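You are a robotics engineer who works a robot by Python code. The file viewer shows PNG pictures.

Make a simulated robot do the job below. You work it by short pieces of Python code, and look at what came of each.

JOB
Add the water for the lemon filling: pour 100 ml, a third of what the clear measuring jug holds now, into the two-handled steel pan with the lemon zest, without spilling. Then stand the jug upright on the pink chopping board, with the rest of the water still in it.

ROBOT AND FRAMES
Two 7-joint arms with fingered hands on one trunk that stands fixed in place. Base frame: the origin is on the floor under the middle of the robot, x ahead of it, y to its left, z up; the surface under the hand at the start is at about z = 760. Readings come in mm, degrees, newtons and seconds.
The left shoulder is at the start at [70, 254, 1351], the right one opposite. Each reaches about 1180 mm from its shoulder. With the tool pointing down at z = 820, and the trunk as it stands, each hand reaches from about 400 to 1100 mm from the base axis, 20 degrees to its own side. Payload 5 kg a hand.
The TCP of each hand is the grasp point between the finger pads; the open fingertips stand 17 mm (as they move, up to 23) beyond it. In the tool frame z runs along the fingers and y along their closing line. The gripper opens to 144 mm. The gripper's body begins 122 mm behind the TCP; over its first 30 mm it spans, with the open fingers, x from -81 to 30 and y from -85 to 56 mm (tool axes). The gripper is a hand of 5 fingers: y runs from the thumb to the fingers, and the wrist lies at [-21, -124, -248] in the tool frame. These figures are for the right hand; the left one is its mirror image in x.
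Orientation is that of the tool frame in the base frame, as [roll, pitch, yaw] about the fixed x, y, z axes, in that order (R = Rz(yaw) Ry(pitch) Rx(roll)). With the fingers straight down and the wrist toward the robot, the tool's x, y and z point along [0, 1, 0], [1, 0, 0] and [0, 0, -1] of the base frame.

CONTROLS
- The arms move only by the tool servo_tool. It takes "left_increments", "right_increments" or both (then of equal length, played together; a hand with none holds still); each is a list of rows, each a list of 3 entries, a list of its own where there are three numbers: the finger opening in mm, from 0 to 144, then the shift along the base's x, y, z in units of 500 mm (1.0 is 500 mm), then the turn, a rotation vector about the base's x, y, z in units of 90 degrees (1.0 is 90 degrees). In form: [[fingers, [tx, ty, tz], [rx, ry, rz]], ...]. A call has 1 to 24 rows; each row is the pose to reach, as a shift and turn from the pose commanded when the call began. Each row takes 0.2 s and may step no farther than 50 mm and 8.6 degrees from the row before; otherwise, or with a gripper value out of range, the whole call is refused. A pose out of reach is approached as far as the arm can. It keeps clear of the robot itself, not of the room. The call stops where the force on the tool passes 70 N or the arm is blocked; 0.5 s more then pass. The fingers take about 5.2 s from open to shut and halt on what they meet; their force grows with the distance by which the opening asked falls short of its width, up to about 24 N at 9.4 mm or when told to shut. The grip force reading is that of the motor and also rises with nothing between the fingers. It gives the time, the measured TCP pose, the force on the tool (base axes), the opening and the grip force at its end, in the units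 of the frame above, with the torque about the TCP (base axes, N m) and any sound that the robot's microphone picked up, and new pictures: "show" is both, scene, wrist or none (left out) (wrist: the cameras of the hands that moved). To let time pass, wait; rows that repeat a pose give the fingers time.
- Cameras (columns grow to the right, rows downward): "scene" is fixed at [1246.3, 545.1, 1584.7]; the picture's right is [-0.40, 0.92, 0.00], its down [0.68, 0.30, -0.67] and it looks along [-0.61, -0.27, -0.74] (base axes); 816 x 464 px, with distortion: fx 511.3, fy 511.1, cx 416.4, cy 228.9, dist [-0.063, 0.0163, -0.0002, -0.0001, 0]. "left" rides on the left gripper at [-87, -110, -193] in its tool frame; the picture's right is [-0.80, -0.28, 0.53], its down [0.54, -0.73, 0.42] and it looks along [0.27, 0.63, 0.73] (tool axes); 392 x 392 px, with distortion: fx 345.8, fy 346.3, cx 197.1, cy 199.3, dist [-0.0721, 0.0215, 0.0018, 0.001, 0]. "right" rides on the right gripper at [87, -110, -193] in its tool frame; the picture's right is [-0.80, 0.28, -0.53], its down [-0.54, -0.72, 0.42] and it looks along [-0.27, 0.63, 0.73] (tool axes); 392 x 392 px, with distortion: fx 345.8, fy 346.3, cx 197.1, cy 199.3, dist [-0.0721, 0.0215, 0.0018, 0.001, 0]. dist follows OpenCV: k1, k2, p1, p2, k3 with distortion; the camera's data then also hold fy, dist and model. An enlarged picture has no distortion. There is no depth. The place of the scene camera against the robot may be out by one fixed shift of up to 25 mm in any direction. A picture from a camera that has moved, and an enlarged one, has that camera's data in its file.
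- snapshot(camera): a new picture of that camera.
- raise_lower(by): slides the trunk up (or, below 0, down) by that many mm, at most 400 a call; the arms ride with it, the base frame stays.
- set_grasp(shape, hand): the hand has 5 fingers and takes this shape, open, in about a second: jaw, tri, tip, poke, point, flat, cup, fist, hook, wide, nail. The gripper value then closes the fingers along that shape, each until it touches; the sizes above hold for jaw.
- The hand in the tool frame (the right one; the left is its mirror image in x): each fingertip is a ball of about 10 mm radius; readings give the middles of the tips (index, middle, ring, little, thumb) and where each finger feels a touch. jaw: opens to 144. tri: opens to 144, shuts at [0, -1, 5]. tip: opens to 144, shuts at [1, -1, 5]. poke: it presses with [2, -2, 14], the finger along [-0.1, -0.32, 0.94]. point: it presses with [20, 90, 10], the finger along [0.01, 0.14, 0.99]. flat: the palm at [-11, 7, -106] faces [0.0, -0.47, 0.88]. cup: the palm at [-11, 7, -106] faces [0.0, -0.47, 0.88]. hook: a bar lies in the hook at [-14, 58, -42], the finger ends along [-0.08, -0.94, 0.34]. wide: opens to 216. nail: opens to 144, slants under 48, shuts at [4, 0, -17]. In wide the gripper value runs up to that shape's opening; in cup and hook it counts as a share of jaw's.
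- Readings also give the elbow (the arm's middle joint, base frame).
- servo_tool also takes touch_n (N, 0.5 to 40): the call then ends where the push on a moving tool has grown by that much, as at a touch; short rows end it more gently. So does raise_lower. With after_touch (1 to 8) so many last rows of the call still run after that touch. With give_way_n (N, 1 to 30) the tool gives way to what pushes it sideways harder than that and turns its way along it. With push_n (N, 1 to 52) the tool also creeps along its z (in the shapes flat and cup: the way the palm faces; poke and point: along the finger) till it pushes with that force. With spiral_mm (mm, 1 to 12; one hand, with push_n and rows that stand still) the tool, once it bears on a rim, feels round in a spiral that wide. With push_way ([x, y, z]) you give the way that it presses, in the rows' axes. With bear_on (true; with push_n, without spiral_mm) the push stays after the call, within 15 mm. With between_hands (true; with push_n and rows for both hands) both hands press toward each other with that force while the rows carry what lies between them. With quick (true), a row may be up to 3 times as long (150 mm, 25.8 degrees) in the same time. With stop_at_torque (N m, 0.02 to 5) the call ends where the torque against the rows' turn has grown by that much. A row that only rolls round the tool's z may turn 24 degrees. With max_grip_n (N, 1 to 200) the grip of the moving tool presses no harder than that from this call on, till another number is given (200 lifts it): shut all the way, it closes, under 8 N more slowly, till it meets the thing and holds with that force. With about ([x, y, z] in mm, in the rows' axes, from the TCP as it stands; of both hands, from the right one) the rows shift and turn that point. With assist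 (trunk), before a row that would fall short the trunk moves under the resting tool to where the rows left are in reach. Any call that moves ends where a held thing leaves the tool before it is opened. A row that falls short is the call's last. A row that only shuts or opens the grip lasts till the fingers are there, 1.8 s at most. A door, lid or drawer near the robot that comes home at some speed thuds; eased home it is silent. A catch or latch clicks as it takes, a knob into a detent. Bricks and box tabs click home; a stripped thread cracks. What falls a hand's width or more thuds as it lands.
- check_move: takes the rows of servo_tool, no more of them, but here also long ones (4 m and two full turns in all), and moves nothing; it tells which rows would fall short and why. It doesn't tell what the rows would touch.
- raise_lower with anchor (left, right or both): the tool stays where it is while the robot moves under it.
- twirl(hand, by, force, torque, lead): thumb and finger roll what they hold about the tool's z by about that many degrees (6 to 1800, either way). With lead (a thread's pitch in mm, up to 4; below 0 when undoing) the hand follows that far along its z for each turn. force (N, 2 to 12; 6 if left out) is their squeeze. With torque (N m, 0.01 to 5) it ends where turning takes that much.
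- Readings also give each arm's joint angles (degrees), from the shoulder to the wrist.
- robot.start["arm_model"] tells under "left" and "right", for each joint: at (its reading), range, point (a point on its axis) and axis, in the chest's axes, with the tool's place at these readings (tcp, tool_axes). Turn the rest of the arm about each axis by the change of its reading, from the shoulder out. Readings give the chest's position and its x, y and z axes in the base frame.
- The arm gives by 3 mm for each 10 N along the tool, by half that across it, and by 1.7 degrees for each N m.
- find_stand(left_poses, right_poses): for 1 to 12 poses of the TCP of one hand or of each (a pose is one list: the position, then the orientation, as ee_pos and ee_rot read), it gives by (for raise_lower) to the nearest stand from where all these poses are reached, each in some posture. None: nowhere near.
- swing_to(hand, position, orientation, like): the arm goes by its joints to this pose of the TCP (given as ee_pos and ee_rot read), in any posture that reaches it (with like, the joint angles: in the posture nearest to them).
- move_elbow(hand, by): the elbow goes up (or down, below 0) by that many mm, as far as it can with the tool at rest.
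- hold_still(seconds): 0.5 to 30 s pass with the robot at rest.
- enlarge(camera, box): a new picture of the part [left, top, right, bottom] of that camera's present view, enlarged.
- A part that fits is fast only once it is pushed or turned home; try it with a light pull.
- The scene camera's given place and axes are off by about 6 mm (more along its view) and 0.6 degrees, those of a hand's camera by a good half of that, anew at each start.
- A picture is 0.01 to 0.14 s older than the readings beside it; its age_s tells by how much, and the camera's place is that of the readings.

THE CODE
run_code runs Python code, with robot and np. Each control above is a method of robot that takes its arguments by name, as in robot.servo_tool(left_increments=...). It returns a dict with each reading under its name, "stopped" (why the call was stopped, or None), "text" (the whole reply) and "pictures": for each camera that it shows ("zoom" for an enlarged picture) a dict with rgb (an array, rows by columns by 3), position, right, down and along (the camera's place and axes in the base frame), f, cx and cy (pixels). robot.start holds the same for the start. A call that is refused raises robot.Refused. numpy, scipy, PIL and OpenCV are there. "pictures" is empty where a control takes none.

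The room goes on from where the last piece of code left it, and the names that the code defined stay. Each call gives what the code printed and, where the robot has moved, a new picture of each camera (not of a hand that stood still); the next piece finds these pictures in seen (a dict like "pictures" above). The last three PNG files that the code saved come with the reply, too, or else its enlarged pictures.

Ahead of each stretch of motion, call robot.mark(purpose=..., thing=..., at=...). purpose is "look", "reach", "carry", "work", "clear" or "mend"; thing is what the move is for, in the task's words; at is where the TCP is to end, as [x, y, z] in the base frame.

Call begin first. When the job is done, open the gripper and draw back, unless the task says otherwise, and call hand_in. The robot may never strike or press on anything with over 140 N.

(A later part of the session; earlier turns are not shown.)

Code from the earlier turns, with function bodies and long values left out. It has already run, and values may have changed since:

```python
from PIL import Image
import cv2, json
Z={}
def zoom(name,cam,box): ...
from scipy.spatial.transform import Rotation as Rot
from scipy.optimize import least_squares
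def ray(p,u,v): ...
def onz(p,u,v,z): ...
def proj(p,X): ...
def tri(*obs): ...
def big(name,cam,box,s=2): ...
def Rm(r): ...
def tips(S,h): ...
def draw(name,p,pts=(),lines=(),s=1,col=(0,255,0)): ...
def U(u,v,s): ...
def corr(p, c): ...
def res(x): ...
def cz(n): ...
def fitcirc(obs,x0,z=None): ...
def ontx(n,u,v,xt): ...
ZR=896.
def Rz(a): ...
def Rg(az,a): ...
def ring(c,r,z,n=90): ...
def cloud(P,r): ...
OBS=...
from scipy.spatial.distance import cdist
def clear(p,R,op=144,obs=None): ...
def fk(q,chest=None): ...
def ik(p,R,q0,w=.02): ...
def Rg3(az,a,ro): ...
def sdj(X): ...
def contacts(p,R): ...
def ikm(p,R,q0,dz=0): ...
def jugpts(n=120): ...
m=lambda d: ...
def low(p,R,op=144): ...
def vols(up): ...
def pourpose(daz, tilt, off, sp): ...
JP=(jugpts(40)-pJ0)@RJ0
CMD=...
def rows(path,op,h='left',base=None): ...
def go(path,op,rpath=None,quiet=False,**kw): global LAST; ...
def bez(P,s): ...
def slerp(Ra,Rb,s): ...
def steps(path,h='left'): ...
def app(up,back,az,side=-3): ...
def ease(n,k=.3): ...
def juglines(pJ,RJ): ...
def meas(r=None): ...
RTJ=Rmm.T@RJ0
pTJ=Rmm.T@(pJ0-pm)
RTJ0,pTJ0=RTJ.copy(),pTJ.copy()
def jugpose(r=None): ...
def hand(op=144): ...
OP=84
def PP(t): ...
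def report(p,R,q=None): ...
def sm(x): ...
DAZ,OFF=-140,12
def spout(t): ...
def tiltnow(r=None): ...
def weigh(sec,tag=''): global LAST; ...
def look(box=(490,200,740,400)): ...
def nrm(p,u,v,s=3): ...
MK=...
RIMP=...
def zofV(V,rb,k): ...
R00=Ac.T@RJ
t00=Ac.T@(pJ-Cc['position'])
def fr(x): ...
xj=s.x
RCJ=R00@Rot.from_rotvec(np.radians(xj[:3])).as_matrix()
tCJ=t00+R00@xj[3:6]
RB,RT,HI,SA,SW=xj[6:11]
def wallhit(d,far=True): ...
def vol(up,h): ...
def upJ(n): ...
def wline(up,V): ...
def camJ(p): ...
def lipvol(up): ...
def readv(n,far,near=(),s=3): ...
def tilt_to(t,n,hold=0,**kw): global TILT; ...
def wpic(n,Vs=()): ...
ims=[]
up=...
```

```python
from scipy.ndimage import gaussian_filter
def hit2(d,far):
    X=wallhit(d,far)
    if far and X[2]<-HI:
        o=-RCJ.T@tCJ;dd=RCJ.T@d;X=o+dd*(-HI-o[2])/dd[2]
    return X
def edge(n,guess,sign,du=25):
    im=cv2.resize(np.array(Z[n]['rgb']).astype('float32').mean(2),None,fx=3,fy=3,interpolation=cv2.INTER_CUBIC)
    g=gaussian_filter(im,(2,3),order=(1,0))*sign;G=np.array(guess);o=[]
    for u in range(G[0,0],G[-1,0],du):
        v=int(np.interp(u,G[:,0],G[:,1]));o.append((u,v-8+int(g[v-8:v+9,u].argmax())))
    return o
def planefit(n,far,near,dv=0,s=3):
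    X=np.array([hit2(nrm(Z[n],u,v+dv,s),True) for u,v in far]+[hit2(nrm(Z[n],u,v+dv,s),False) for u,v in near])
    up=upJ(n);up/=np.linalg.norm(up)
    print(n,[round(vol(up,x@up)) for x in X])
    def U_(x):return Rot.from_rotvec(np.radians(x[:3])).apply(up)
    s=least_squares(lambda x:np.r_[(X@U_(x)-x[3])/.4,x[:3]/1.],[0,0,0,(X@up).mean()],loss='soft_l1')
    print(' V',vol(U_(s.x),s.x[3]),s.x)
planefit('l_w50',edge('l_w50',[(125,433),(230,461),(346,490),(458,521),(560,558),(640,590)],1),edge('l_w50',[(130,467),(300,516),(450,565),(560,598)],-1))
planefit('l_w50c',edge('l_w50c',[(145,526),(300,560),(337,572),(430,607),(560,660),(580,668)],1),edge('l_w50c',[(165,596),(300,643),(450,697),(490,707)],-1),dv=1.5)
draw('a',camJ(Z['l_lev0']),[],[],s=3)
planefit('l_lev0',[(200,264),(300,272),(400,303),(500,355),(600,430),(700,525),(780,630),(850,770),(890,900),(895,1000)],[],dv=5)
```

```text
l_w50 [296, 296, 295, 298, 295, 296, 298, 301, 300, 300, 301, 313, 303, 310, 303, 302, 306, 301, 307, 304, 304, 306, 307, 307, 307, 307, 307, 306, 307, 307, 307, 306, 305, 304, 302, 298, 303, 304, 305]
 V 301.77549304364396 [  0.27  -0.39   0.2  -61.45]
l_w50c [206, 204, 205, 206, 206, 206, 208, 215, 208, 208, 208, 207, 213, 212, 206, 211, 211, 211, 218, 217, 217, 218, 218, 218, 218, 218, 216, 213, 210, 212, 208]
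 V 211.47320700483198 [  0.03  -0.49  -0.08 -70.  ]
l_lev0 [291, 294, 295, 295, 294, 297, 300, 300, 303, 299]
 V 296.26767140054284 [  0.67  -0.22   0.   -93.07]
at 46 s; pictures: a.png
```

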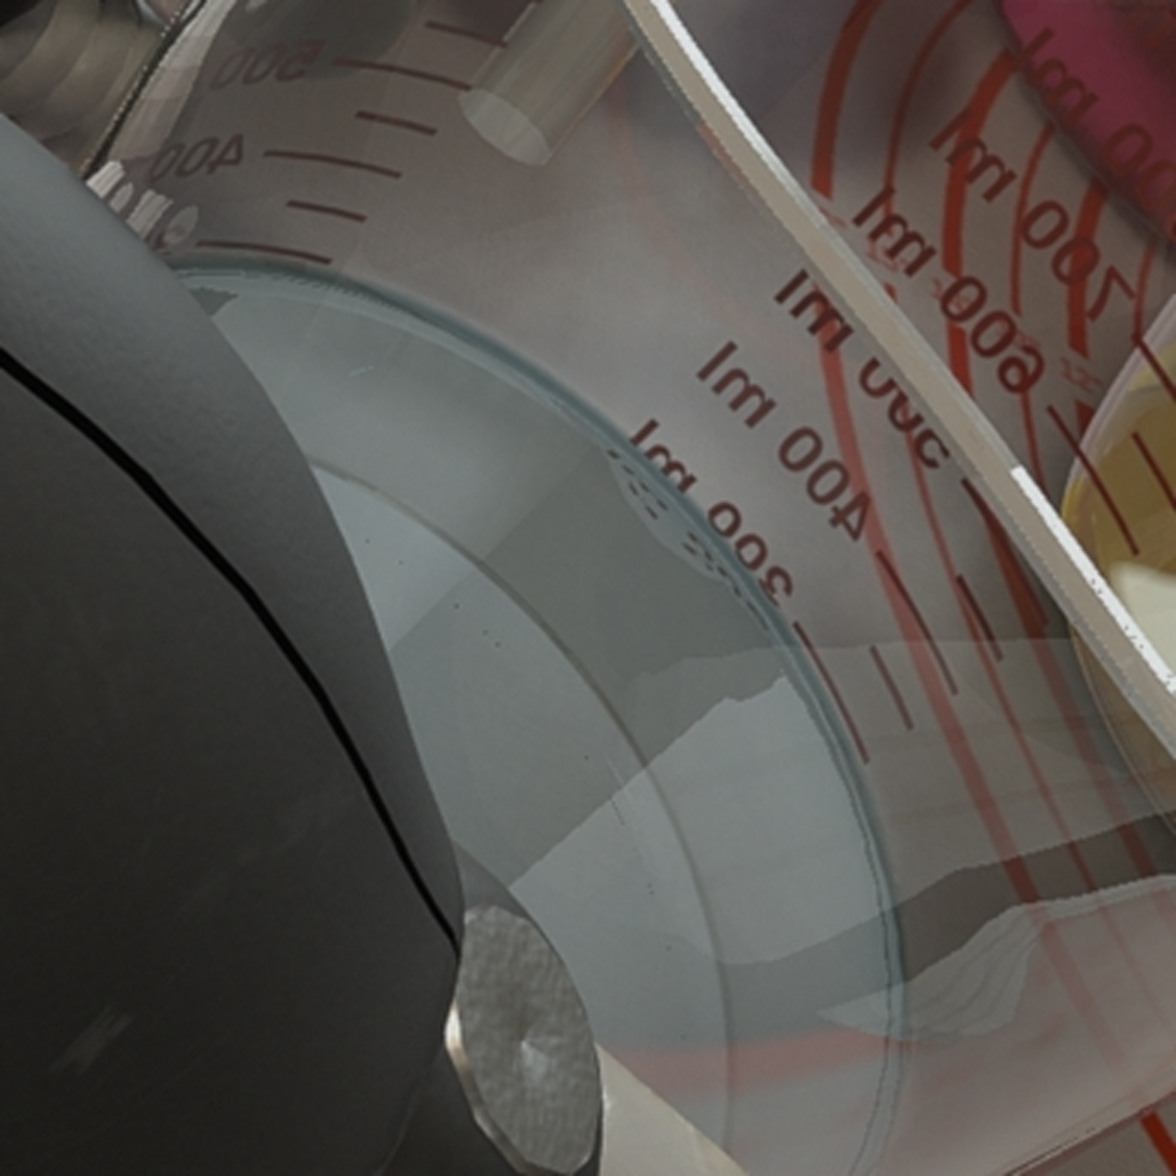

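```python
r=tilt_to(63.3,10,hold=9)
r=tilt_to(50,7)
weigh(2,'50d')
wpic('l_w50d')
up=upJ('l_w50d');up/=np.linalg.norm(up)
p=camJ(Z['l_w50d']);p['rgb']=np.clip((np.array(p['rgb']).astype(float)-50)*2.6,0,255)
draw('a',p,[wline(up,200)[::12]],[],s=3)
Z['s2']=robot.enlarge(camera='scene',box=[500,225,720,400])['pictures']['zoom'];draw('b',cz('s2'),s=2)
```

```text
50.2 tilt 62.8 [785.5, 657.9, 944.6] [-0.12, 0.08, -2.83] [0.2, -1.1, -2.3] 23.9
52.0 tilt 49.4 [792.2, 661.7, 934.4] None [-0.7, 0.4, -2.2] 23.5
50d 54.0 F [-0.06, 0.05, -2.89] [1.1, 0.1, -2.4] R [0.13, -0.04, -0.17] T [-0.01, -0.01, 0.0] tilt 49.5 [792.2, 661.9, 934.3] {}
l_w50d 49.35 (429, 543)
at 54 s; pictures: scene, l_w50d.png, a.png, b.png
```

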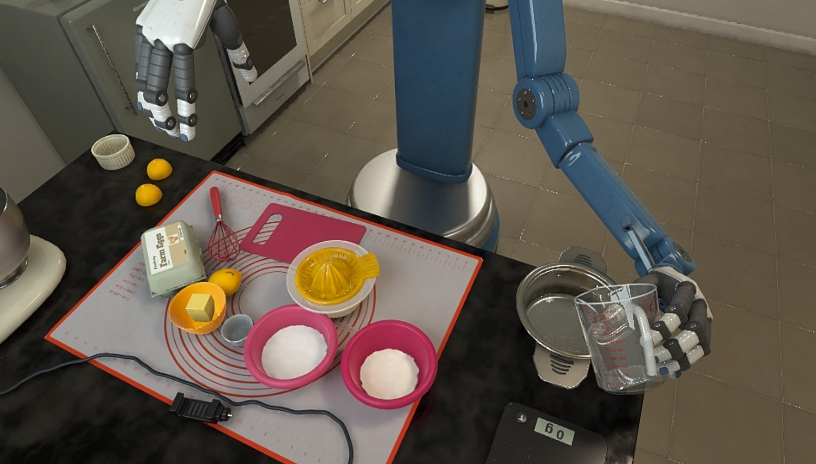

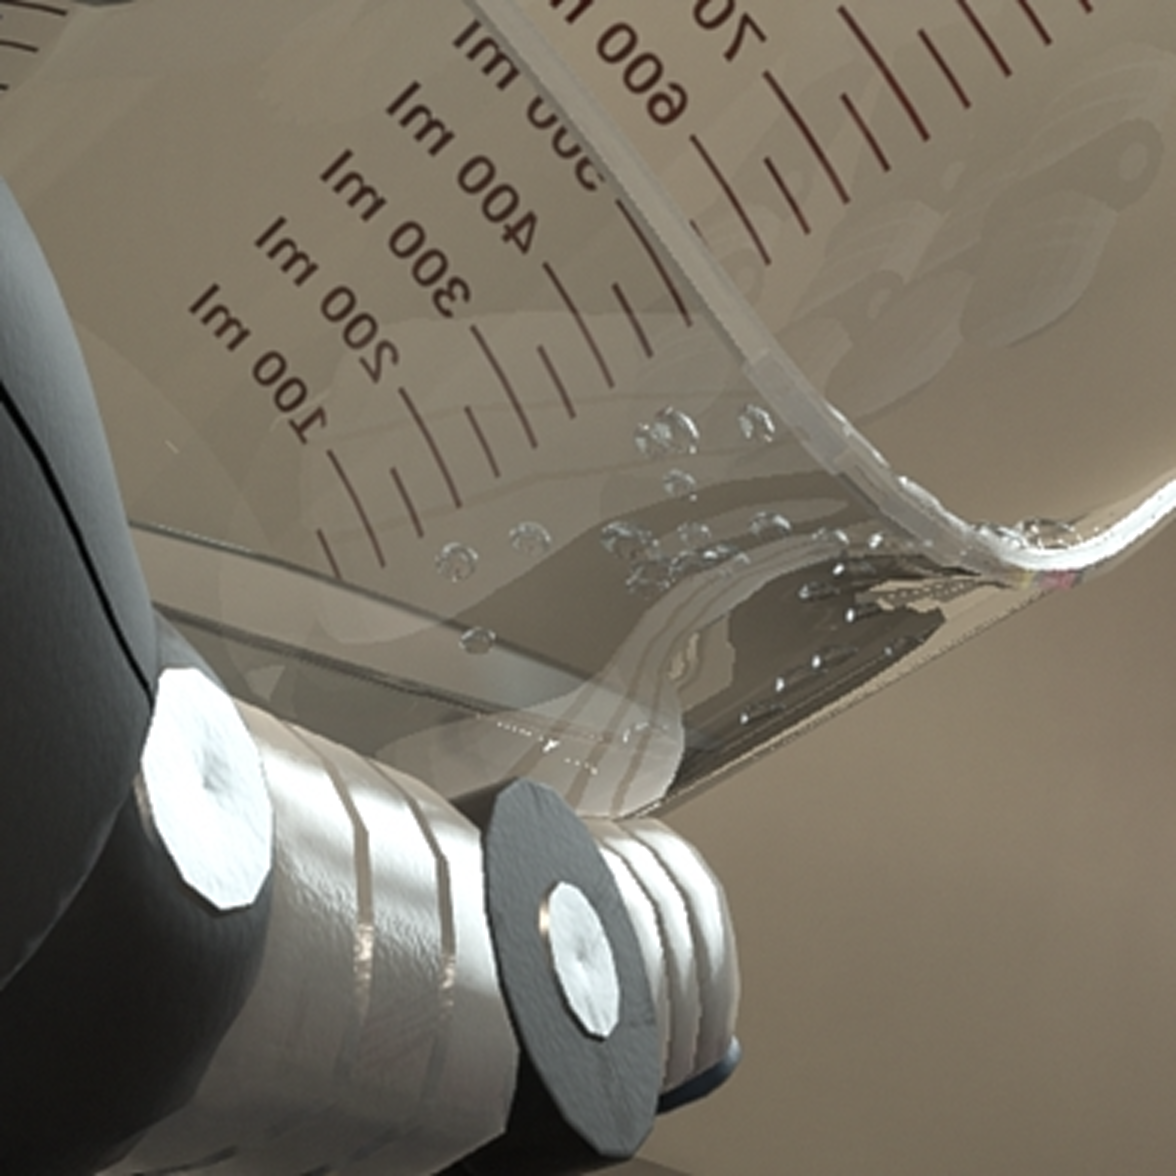

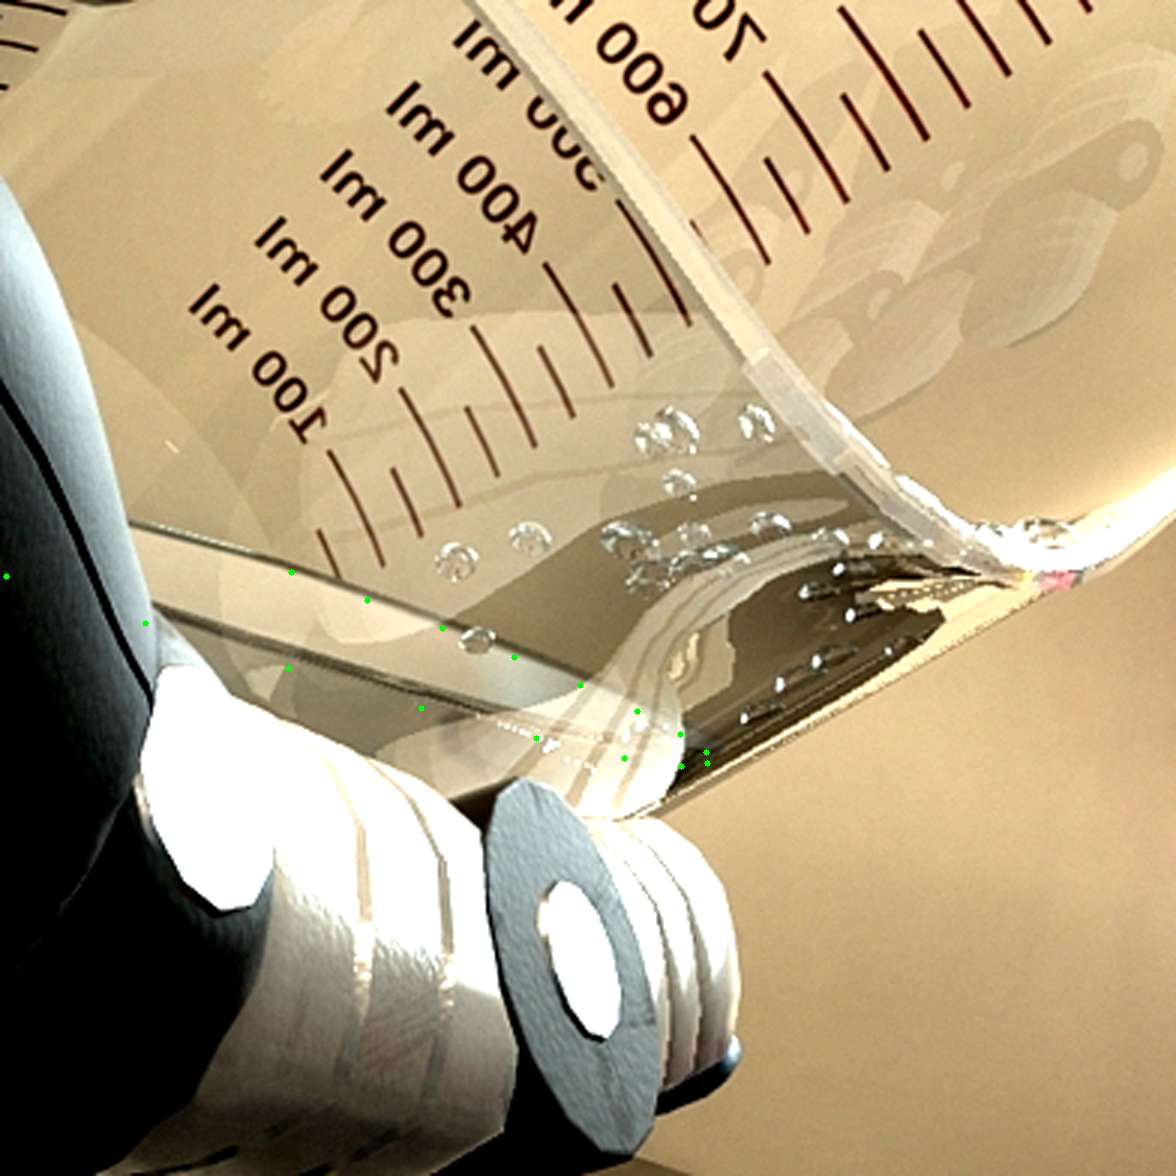

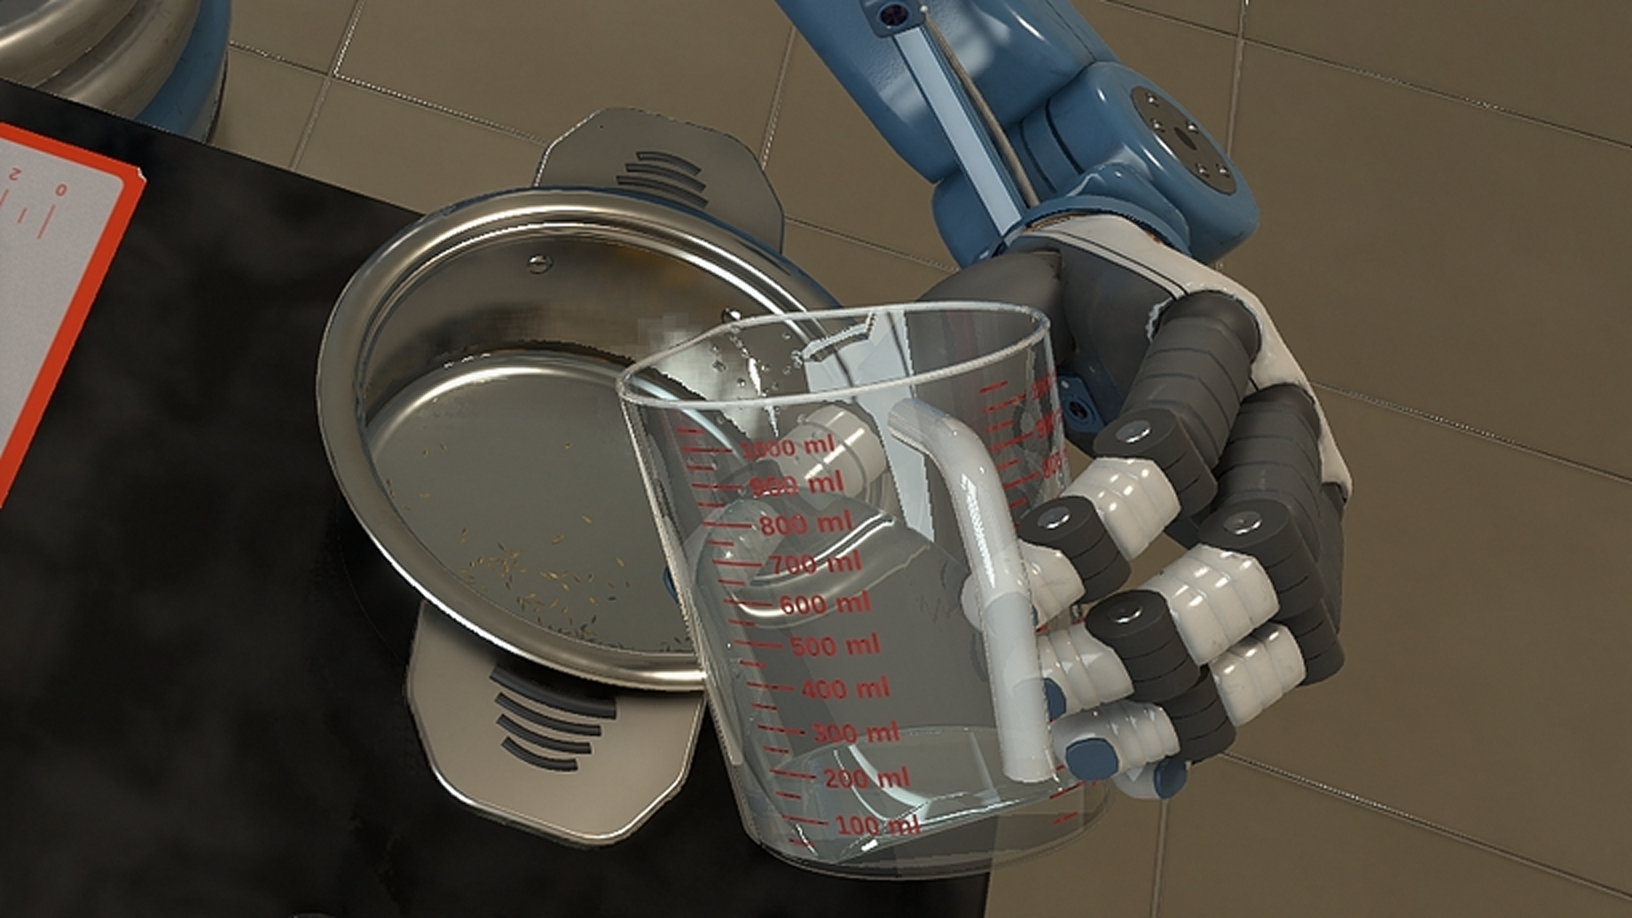

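```python
fa=edge('l_w50d',[(145,531),(300,569),(337,582),(430,615),(560,668),(580,677)],1);ne=edge('l_w50d',[(165,604),(300,649),(450,696),(490,708)],-1)
print(fa,ne)
planefit('l_w50d',fa,ne,dv=1.5)
planefit('l_w50d',[(u,v-3) for u,v in fa],[(u,v+5) for u,v in ne],dv=1.5)
Z['l_z']=robot.enlarge(camera='left',box=[165,285,245,345])['pictures']['zoom']
p=camJ(Z['l_z']);p['rgb']=np.clip((np.array(p['rgb']).astype(float)-50)*2.4,0,255)
draw('a',p,[wline(up,200)[::6]],[],s=3)
```

```text
[(145, 531), (170, 538), (195, 544), (220, 551), (245, 557), (270, 564), (295, 572), (320, 580), (345, 589), (370, 599), (395, 607), (420, 617), (445, 627), (470, 630), (495, 646), (520, 655), (545, 665), (570, 674)] [(165, 605), (190, 613), (215, 621), (240, 629), (265, 636), (290, 644), (315, 652), (340, 660), (365, 666), (390, 682), (415, 681), (440, 693), (465, 695)]
l_w50d [199, 199, 199, 199, 200, 199, 200, 201, 201, 200, 201, 201, 201, 207, 201, 202, 202, 204, 215, 215, 215, 215, 215, 215, 215, 215, 216, 210, 215, 212, 216]
 V 207.28769462422045 [ -0.16  -0.69  -0.35 -70.59]
l_w50d [202, 201, 202, 202, 202, 202, 203, 204, 204, 203, 204, 204, 203, 209, 204, 205, 205, 206, 211, 212, 212, 212, 212, 212, 212, 211, 212, 207, 212, 209, 212]
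 V 206.83709786721462 [ -0.01  -0.45  -0.11 -70.85]
at 54 s; pictures: a.png
```

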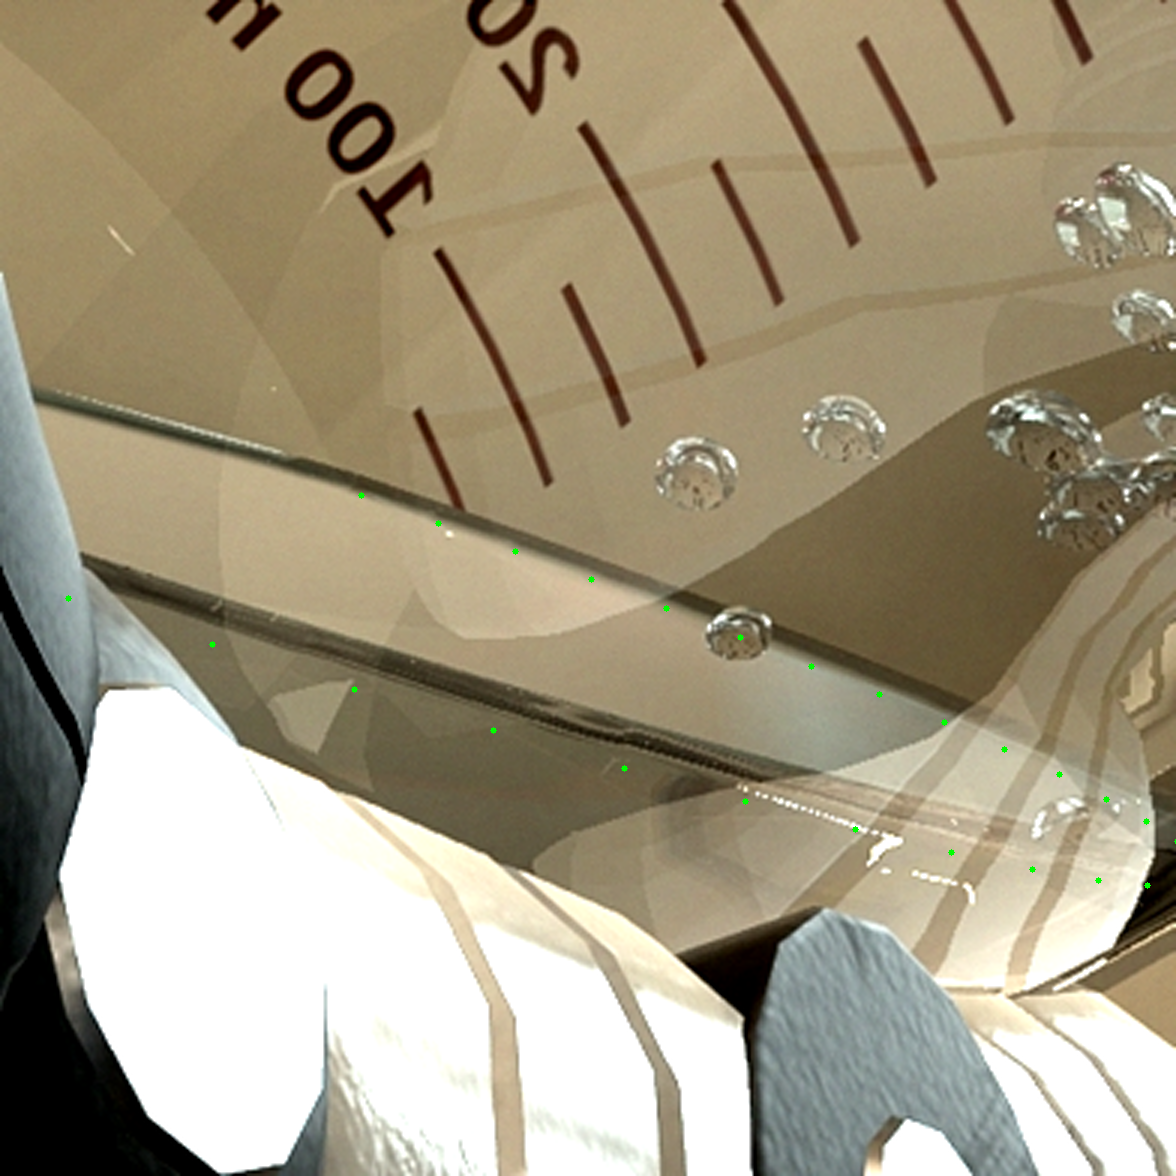

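```python
wh=onz(cz('s_board'),152,225,790);print('whisk',wh)
OBS['whisk']=np.array([[*wh,36]]);OBS['lemon']=np.array([[850,-33,785,36.]])
hp=np.array([[-57,0,-11],[-72,0,-9],[-86,0,-9],[-94,0,-22],[-94,0,-36],[-94,0,-50],[-92,0,-62],[-90,0,-78],[-88,0,-95]],float)
def placepose(xy,az,dz=0):
    RJ=Rz(180.5+az+66.3);pJ=np.r_[xy,ZR+3+dz];R=RJ@RTJ.T;return pJ-R@pTJ,R
O3={k:OBS[k] for k in('juicer','whisk','lemon','pan')}
def rep2(p,R,op):
    c=clear(p,R,op,O3);pJ,RJ=p+R@pTJ,R@RTJ
    print(p.round(),[m(c[k]) for k in c],'handle',round(cdist(pJ+hp@RJ.T,OBS['juicer'][:,:3]).min()-7),'jug',[round(cdist(pJ+JP@RJ.T,OBS[k][:,:3]).min()) for k in('juicer','pan')])
for xy in((688,45),(689,30)):
    for az in(-66,-45,-30,-15,0):
        print(az,end=' ');rep2(*placepose(xy,az),140)
Z['s2']=robot.enlarge(camera='scene',box=[205,175,405,320])['pictures']['zoom'];draw('b',cz('s2'),[],[ring((688,32),50.5,764)],s=2)
```

```text
whisk [797.25 -98.48 790.  ]
-66 [691.  41. 831.] [('m', -9), ('i', 128), ('m', 93), ('w', 278)] handle 33 jug [27, 393]
-45 [692.  42. 831.] [('i', -6), ('t', 138), ('i', 121), ('p', 324)] handle 2 jug [27, 393]
-30 [692.  44. 831.] [('i', -8), ('t', 118), ('i', 141), ('m', 330)] handle -1 jug [27, 393]
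-15 [693.  45. 831.] [('i', -2), ('t', 98), ('t', 135), ('m', 336)] handle 2 jug [27, 393]
0 [692.  46. 831.] [('i', 13), ('t', 80), ('t', 115), ('m', 347)] handle -5 jug [27, 393]
-66 [692.  26. 831.] [('m', -12), ('i', 114), ('m', 81), ('w', 291)] handle 48 jug [38, 408]
-45 [693.  27. 831.] [('m', -3), ('t', 131), ('i', 109), ('p', 339)] handle 17 jug [38, 408]
-30 [693.  29. 831.] [('i', 1), ('t', 111), ('i', 130), ('m', 345)] handle 0 jug [38, 408]
-15 [694.  30. 831.] [('i', 6), ('t', 91), ('t', 135), ('m', 350)] handle -5 jug [38, 408]
0 [693.  31. 831.] [('i', 19), ('t', 72), ('t', 115), ('m', 362)] handle 1 jug [38, 408]
at 54 s; pictures: b.png
```

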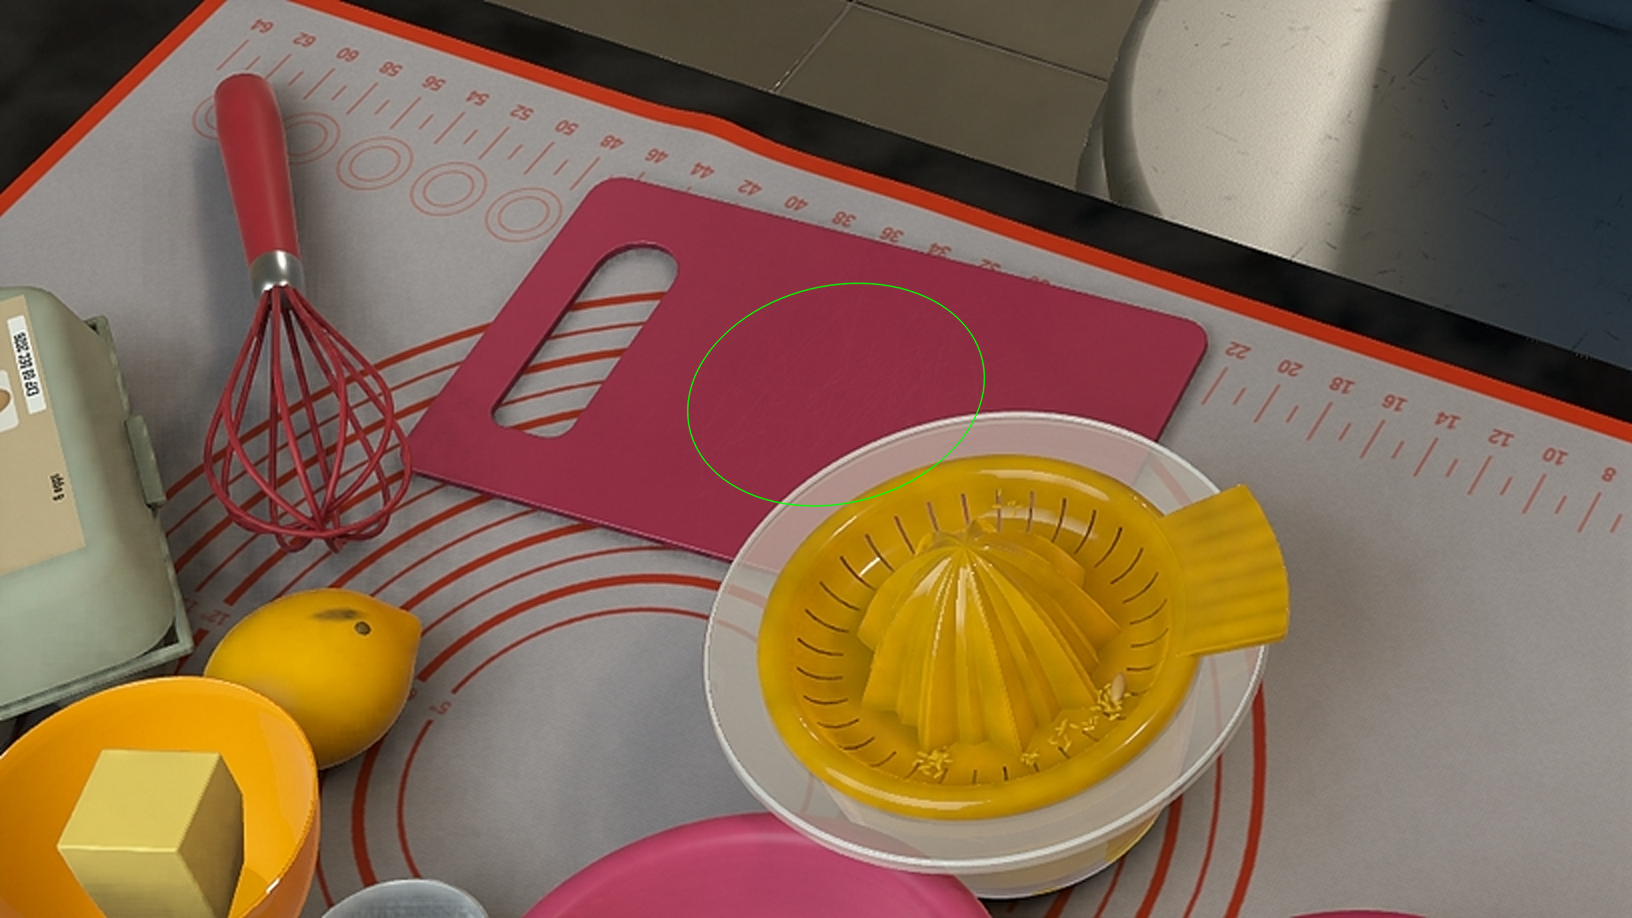

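```python
for xy in((683,22),(683,14)):
    for az in(-40,-30,0,6,12,18):
        print(az,end=' ');p,R=placepose(xy,az);rep2(p,R,135);print('      ',ik(p,R,np.array([20,10,-30,80,84,60,0.]))[0].round())
XY=np.array([683.,17]);AZ=8
pP,RP=placepose(XY,AZ)
p0,R0=CMD['left'];Rup=pourpose(DAZ,0,OFF,spout(50))[1];p1=pP+[0,0,22]
N=24
def mk(N):
    path=[]
    for i,s in enumerate(ease(N,.3)):
        tl=50*(1-sm((i+1)/N/.5))
        R=slerp(Rup,RP,sm(s/.93)*.6+.4*s)@Rup.T@Rot.from_rotvec(Rz(DAZ)[:,1]*np.radians(tl)).as_matrix()@Rup
        path.append((bez([p0,p0+[-25,-30,110],[700,330,950],[665,10,960],p1],s),R))
    return path
path=mk(24);print(steps(path))
for x in path:rep2(*x,110)
print(robot.check_move(left_increments=rows(path,OP))['text'])
```

```text
-40 [687.  20. 831.] [('m', 10), ('t', 126), ('i', 113), ('p', 354)] handle 20 jug [48, 416]
       [  6.  23. -49. 104. 128.  51. -24.]
-30 [687.  21. 831.] [('i', 13), ('t', 113), ('i', 126), ('m', 354)] handle 10 jug [48, 416]
       [  2.  14. -44. 102. 121.  57. -26.]
0 [687.  23. 831.] [('i', 29), ('t', 75), ('t', 120), ('m', 372)] handle 10 jug [48, 416]
       [ -1. -11. -34.  88.  96.  74. -19.]
6 [687.  23. 831.] [('i', 35), ('t', 69), ('t', 113), ('m', 375)] handle 15 jug [48, 416]
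       [  0. -15. -33.  84.  93.  79. -17.]
12 [687.  24. 831.] [('i', 43), ('t', 63), ('t', 105), ('m', 379)] handle 22 jug [48, 416]
       [  2. -18. -31.  80.  90.  83. -14.]
18 [687.  24. 831.] [('i', 50), ('t', 58), ('t', 97), ('i', 382)] handle 30 jug [48, 416]
       [  4. -21. -29.  75.  88.  88. -11.]
-40 [687.  12. 831.] [('m', 14), ('t', 123), ('i', 108), ('p', 362)] handle 27 jug [54, 424]
       [  6.  22. -49. 104. 128.  51. -24.]
-30 [687.  13. 831.] [('i', 20), ('t', 111), ('i', 121), ('m', 362)] handle 17 jug [55, 424]
       [  2.  13. -44. 102. 120.  57. -26.]
0 [687.  15. 831.] [('i', 34), ('t', 72), ('t', 122), ('m', 380)] handle 15 jug [55, 424]
       [ -1. -11. -35.  88.  96.  74. -19.]
6 [687.  15. 831.] [('i', 40), ('t', 66), ('t', 114), ('m', 383)] handle 20 jug [54, 424]
       [  0. -15. -33.  83.  92.  79. -16.]
12 [687.  16. 831.] [('i', 47), ('t', 60), ('t', 106), ('m', 387)] handle 26 jug [54, 424]
       [  2. -19. -31.  79.  90.  84. -13.]
18 [687.  16. 831.] [('i', 54), ('t', 54), ('t', 98), ('i', 390)] handle 34 jug [55, 424]
       [  5. -22. -29.  74.  88.  89. -10.]
(np.float64(51.36272221280202), np.float64(6.727331438480446))
[793. 662. 935.] [('t', 362), ('t', 682), ('t', 622), ('w', 26)] handle 427 jug [346, 25]
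[791. 659. 942.] [('t', 359), ('t', 679), ('t', 619), ('w', 30)] handle 430 jug [347, 26]
[788. 653. 951.] [('t', 353), ('t', 672), ('t', 613), ('w', 36)] handle 432 jug [347, 25]
[783. 641. 962.] [('t', 341), ('t', 660), ('t', 602), ('w', 40)] handle 430 jug [344, 30]
[776. 621. 972.] [('t', 323), ('t', 641), ('t', 585), ('w', 49)] handle 421 jug [335, 44]
[769. 594. 979.] [('t', 299), ('t', 615), ('t', 560), ('p', 63)] handle 406 jug [315, 54]
[760. 559. 983.] [('t', 269), ('t', 582), ('t', 529), ('p', 76)] handle 382 jug [282, 58]
[750. 519. 984.] [('t', 236), ('t', 544), ('t', 493), ('p', 87)] handle 349 jug [239, 59]
[741. 474. 982.] [('t', 202), ('t', 502), ('t', 454), ('l', 88)] handle 306 jug [194, 65]
[731. 427. 979.] [('t', 170), ('t', 458), ('t', 414), ('l', 71)] handle 260 jug [149, 69]
[722. 377. 974.] [('t', 143), ('t', 412), ('t', 372), ('l', 75)] handle 213 jug [108, 89]
[713. 327. 968.] [('t', 122), ('t', 366), ('t', 330), ('l', 105)] handle 169 jug [74, 128]
[705. 277. 961.] [('t', 112), ('t', 321), ('t', 290), ('r', 148)] handle 129 jug [53, 173]
[698. 228. 954.] [('r', 92), ('t', 277), ('t', 254), ('r', 190)] handle 96 jug [43, 219]
[692. 182. 945.] [('r', 69), ('t', 237), ('t', 222), ('r', 233)] handle 73 jug [33, 264]
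[687. 139. 935.] [('r', 60), ('t', 201), ('t', 195), ('m', 275)] handle 60 jug [24, 306]
[684. 101. 924.] [('r', 52), ('t', 170), ('t', 175), ('m', 311)] handle 51 jug [20, 344]
[682.  69. 912.] [('r', 50), ('t', 144), ('t', 159), ('m', 341)] handle 41 jug [25, 375]
[681.  45. 899.] [('r', 53), ('t', 123), ('t', 147), ('m', 364)] handle 32 jug [40, 398]
[682.  30. 885.] [('m', 53), ('t', 106), ('t', 138), ('m', 379)] handle 27 jug [50, 413]
[684.  22. 873.] [('m', 52), ('t', 94), ('t', 129), ('m', 386)] handle 24 jug [54, 420]
[685.  19. 862.] [('m', 51), ('t', 85), ('t', 123), ('m', 389)] handle 24 jug [55, 423]
[687.  18. 855.] [('i', 48), ('t', 80), ('t', 118), ('m', 389)] handle 23 jug [54, 423]
[687.  19. 853.] [('i', 47), ('t', 79), ('t', 116), ('m', 389)] handle 22 jug [53, 422]
every row is in reach
left fingertips at the last pose, as now bent (base frame): [[686.0, 78.0, 861.0], [678.0, 77.0, 838.0], [666.0, 73.0, 818.0], [647.0, 66.0, 803.0], [698.0, -40.0, 854.0]]
at 54 s; pictures: scene
```

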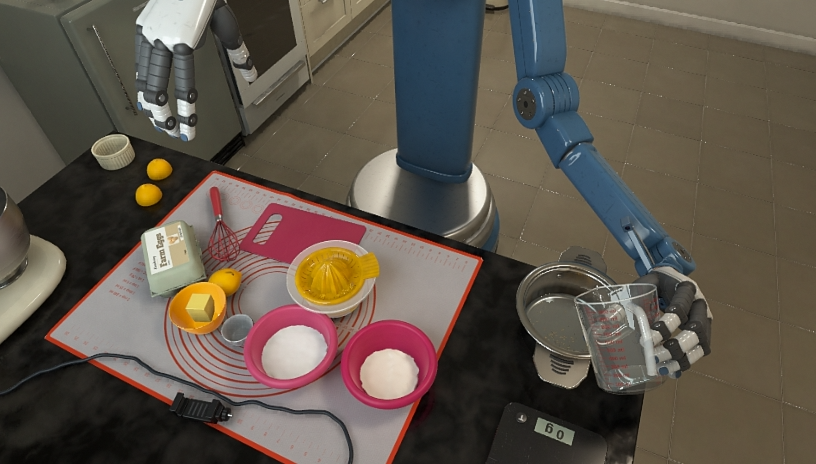

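```python
XY=np.array([683.,17]);AZ=7
pP,RP=placepose(XY,AZ);p1=pP+[0,0,22]
path=[]
for i,s in enumerate(ease(24,.25)):
    tl=50*(1-sm((i+1)/24/.5))
    R=slerp(Rup,RP,sm(s/.93)*.6+.4*s)@Rup.T@Rot.from_rotvec(Rz(DAZ)[:,1]*np.radians(tl)).as_matrix()@Rup
    path.append((bez([p0,p0+[-25,-38,110],[695,330,950],[655,18,975],p1],s),R))
print(steps(path))
for x in path[2:5]+path[14:19]:rep2(*x,110)
assert steps(path)[0]<50
robot.mark(purpose='carry',thing='clear measuring jug onto the pink chopping board',at=pP.tolist())
r=go(path,OP)
print(jugpose(),tiltnow())
look((205,110,445,320))
```

```text
(np.float64(48.31806328271018), np.float64(6.700208937447753))
[787. 650. 953.] [('t', 350), ('t', 669), ('t', 610), ('w', 34)] handle 429 jug [345, 25]
[781. 635. 965.] [('t', 335), ('t', 654), ('t', 597), ('w', 38)] handle 425 jug [340, 33]
[774. 612. 974.] [('t', 315), ('t', 633), ('t', 577), ('w', 49)] handle 414 jug [328, 47]
[688. 190. 952.] [('r', 79), ('t', 249), ('t', 234), ('r', 227)] handle 83 jug [41, 257]
[683. 149. 943.] [('r', 70), ('t', 215), ('t', 209), ('r', 266)] handle 68 jug [33, 297]
[679. 112. 933.] [('r', 61), ('t', 185), ('t', 188), ('m', 302)] handle 61 jug [29, 333]
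[677.  79. 921.] [('r', 56), ('t', 159), ('t', 172), ('m', 332)] handle 51 jug [27, 365]
[677.  53. 908.] [('r', 56), ('t', 136), ('t', 158), ('m', 357)] handle 40 jug [37, 391]
stopped: None
time: 59.9
left_ee_pos: [685.1, 17.3, 855.3]
left_ee_rot: [179.0, 72.1, -174.5]
left_force: [-2.0, 0.2, -3.1]
left_torque: [-0.06, 0.21, -0.02]
left_finger_gap: 97.4
left_grasp_force: 24.1
left_shape: jaw
left_fingertips: [[-8.1, 59.5, 6.4], [16.2, 59.8, 4.7], [38.8, 57.4, -0.1], [59.1, 51.5, -15.6], [0.8, -60.3, 3.5]]
left_touch: [[-7.8, 54.1, 0.4], [17.2, 52.3, 4.0], [38.6, 50.7, 0.1], -, [0.5, -53.6, -1.6]]
left_joint angles: [13.5, -1.1, -54.3, 87.6, 113.2, 100.9, -14.8]
left_elbow: [200.3, 214.2, 904.4]
left joints allow a turn about the tool's z of: [200.0, -30.0]
trunk travel left (down, up): [-448.0, 492.0]
chest position: [7.3, -1.7, 1350.3]
chest axes: [[1.0, 0.0, -0.0054], [0.0, 1.0, 0.001], [0.0054, -0.001, 1.0]]
(array([680.82,  15.69, 923.4 ]), array([[-0.29,  0.96,  0.  ],
       [-0.96, -0.29, -0.  ],
       [-0.  , -0.  ,  1.  ]])) 0.18441320764543437
at 61 s; pictures: scene, left, a.png, b.png
```

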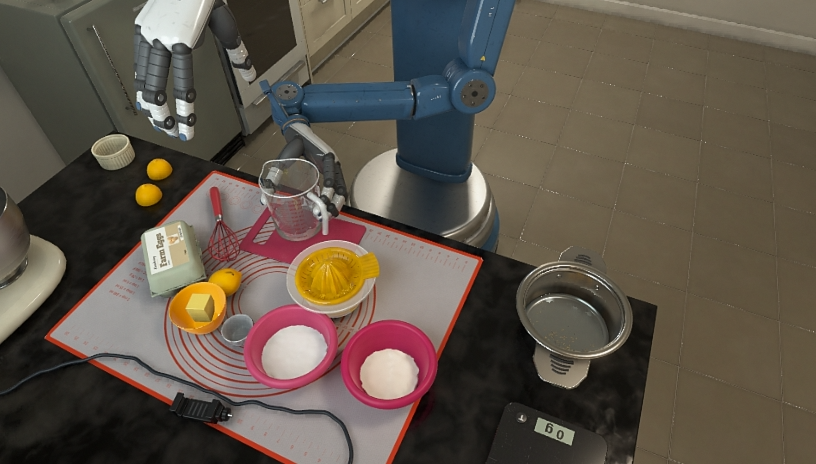

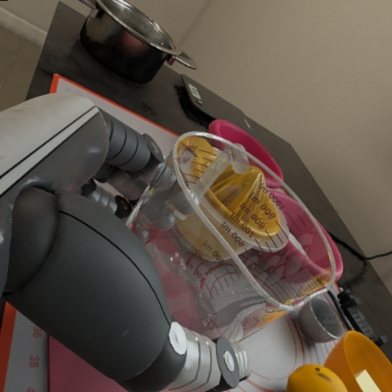

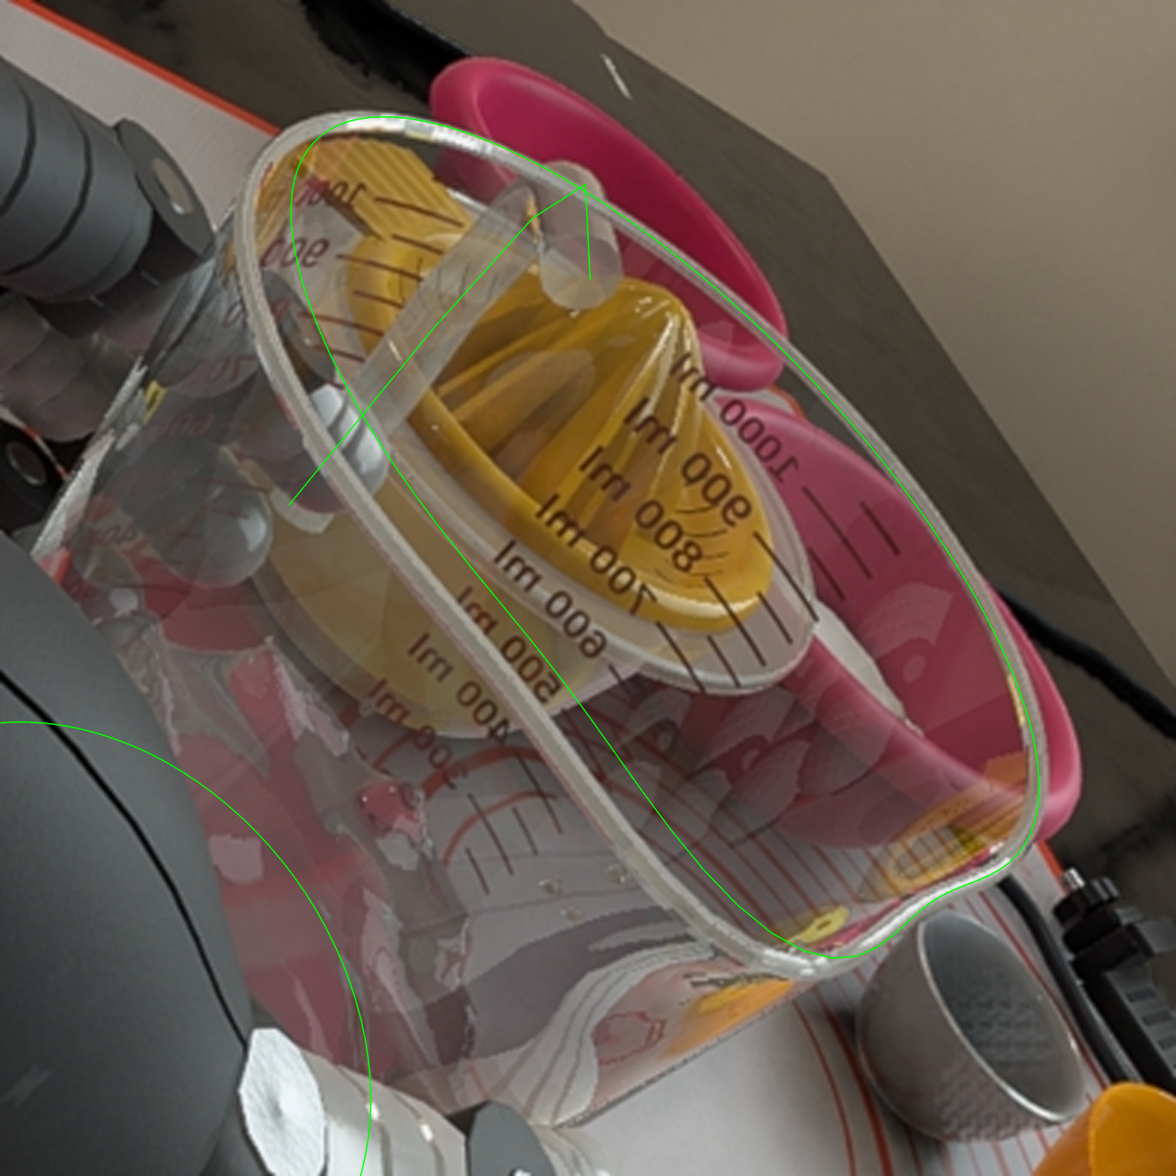

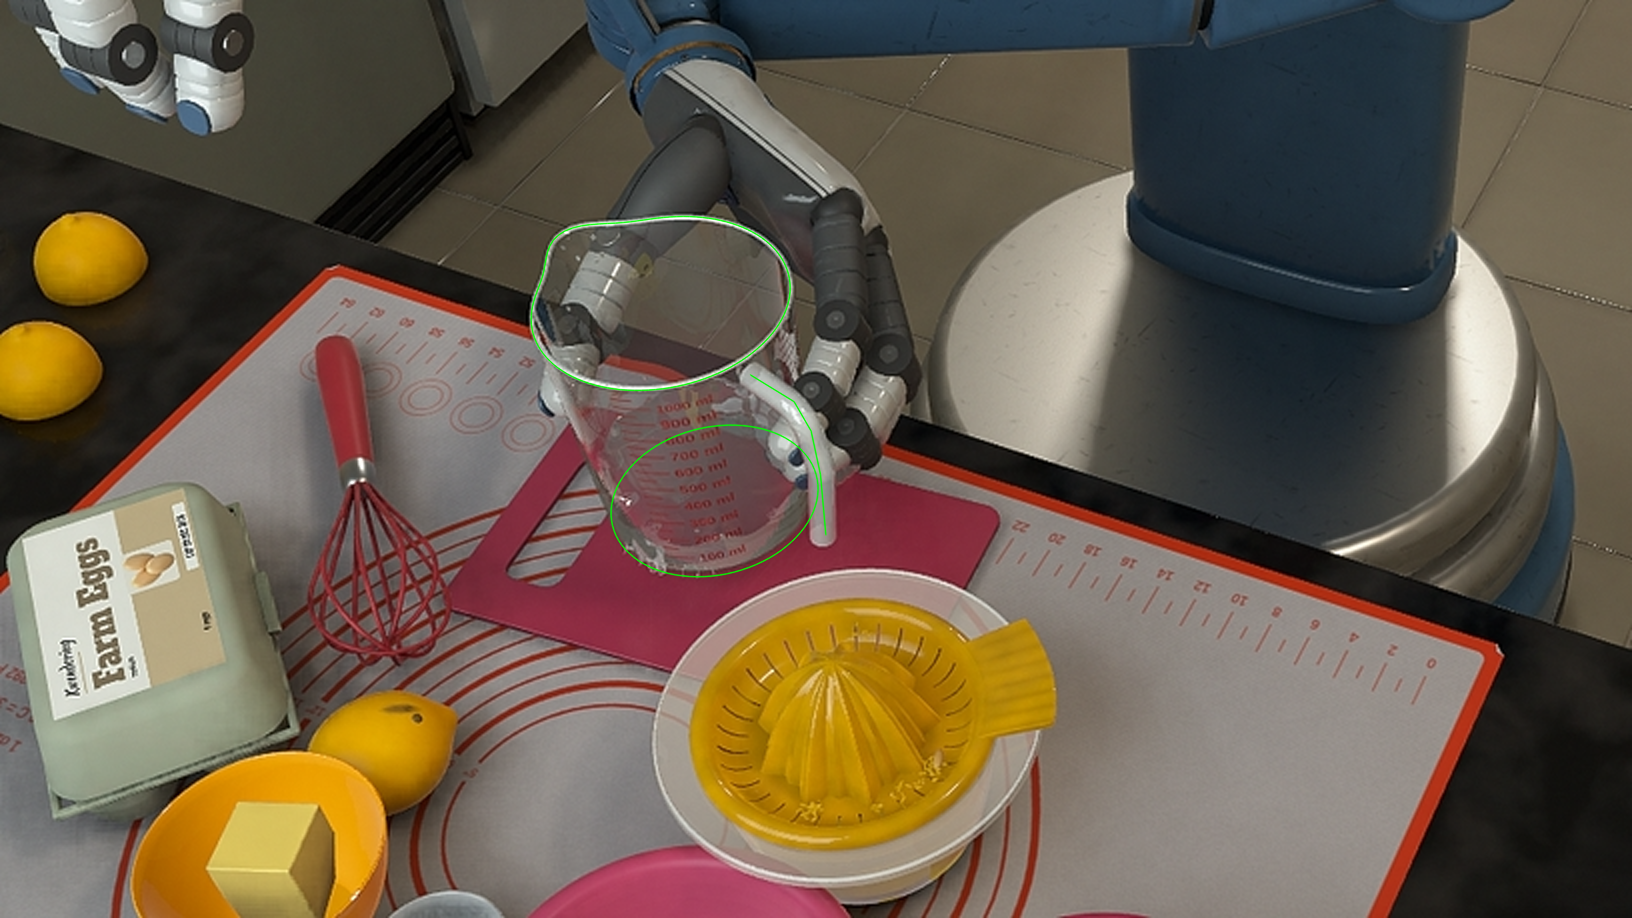

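```python
Z['l1']=robot.enlarge(camera='left',box=[120,110,360,350])['pictures']['zoom'];B=Z['l1']
MKo,RIMo=MK,RIMP
MK=[(V,k,nrm(B,u,v)) for V,k,u,v in[(1050,0,898,554),(1000,0,870,578),(1000,1,805,489),(900,1,757,534),(900,0,817,621),(800,1,707,580),(800,0,764,665),(300,1,473,795),(300,0,511,874),(250,0,487,892),(1000,3,376,198),(1000,2,462,222),(900,3,337,256),(950,2,442,252),(800,3,300,313)]]
RIMP=[nrm(B,u,v) for u,v in[(365,120),(500,154),(650,236),(780,345),(900,480),(990,620),(1040,770),(270,160),(243,240),(275,360),(350,495),(450,625),(550,755),(680,900),(800,968),(900,935),(1020,855)]]
s=least_squares(lambda x:fr(np.r_[x,xj[6:]]),xj[:6],loss='soft_l1');print(s.x,xj[:6],s.fun.round(1))
RCJ_old,tCJ_old=RCJ,tCJ
RCJ=R00@Rot.from_rotvec(np.radians(s.x[:3])).as_matrix();tCJ=t00+R00@s.x[3:6]
dR=RCJ_old.T@RCJ;dt=RCJ_old.T@(tCJ-tCJ_old);print('turn',np.degrees(Rot.from_matrix(dR).as_rotvec()),dt)
pTJ=pTJ0+RTJ0@dt;RTJ=RTJ0@dR;print(jugpose(),tiltnow())
draw('a',camJ(B),[],juglines(np.zeros(3),np.eye(3)),s=3)
Z['s2']=robot.enlarge(camera='scene',box=[230,140,380,260])['pictures']['zoom'];draw('b',cz('s2'),[],juglines(*jugpose()),s=2)
Z['s3']=robot.enlarge(camera='scene',box=[370,220,670,400])['pictures']['zoom'];draw('c',cz('s3'),s=2)
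```

```text
[ 2.57  0.84 -0.45  1.3  -4.56  1.15] [ 0.4  -0.13 -0.93  0.11 -1.75  1.35] [ 0.4  1.3  1.2 -0.3 -0.4 -1.3 -2.3 -0.7  0.4  0.9 -1.6 -1.9  0.5  0.4
 -4.6 -1.1  0.5 -0.5  0.1  1.6  0.2 -0.1  1.6  3.1 -0.4  0.1  1.2  0.6
 -2.2  0.3 -0.1 -0.5 -0.  -0.6 -1.2 -1.1  0.2 -0.9  0.2 -0.3  0.1  0.4
  0.6 -0.9 -0.2  1.6  1.2  0.9  0.3 -0.2  0.2 -0.6  0.1]
turn [2.17 0.99 0.47] [ 1.24 -2.79 -0.18]
(array([677.79,  15.31, 923.22]), array([[-0.28,  0.96, -0.04],
       [-0.96, -0.28, -0.01],
       [-0.02,  0.04,  1.  ]])) 2.4056515883698126
at 64 s; pictures: a.png, b.png, c.png
```

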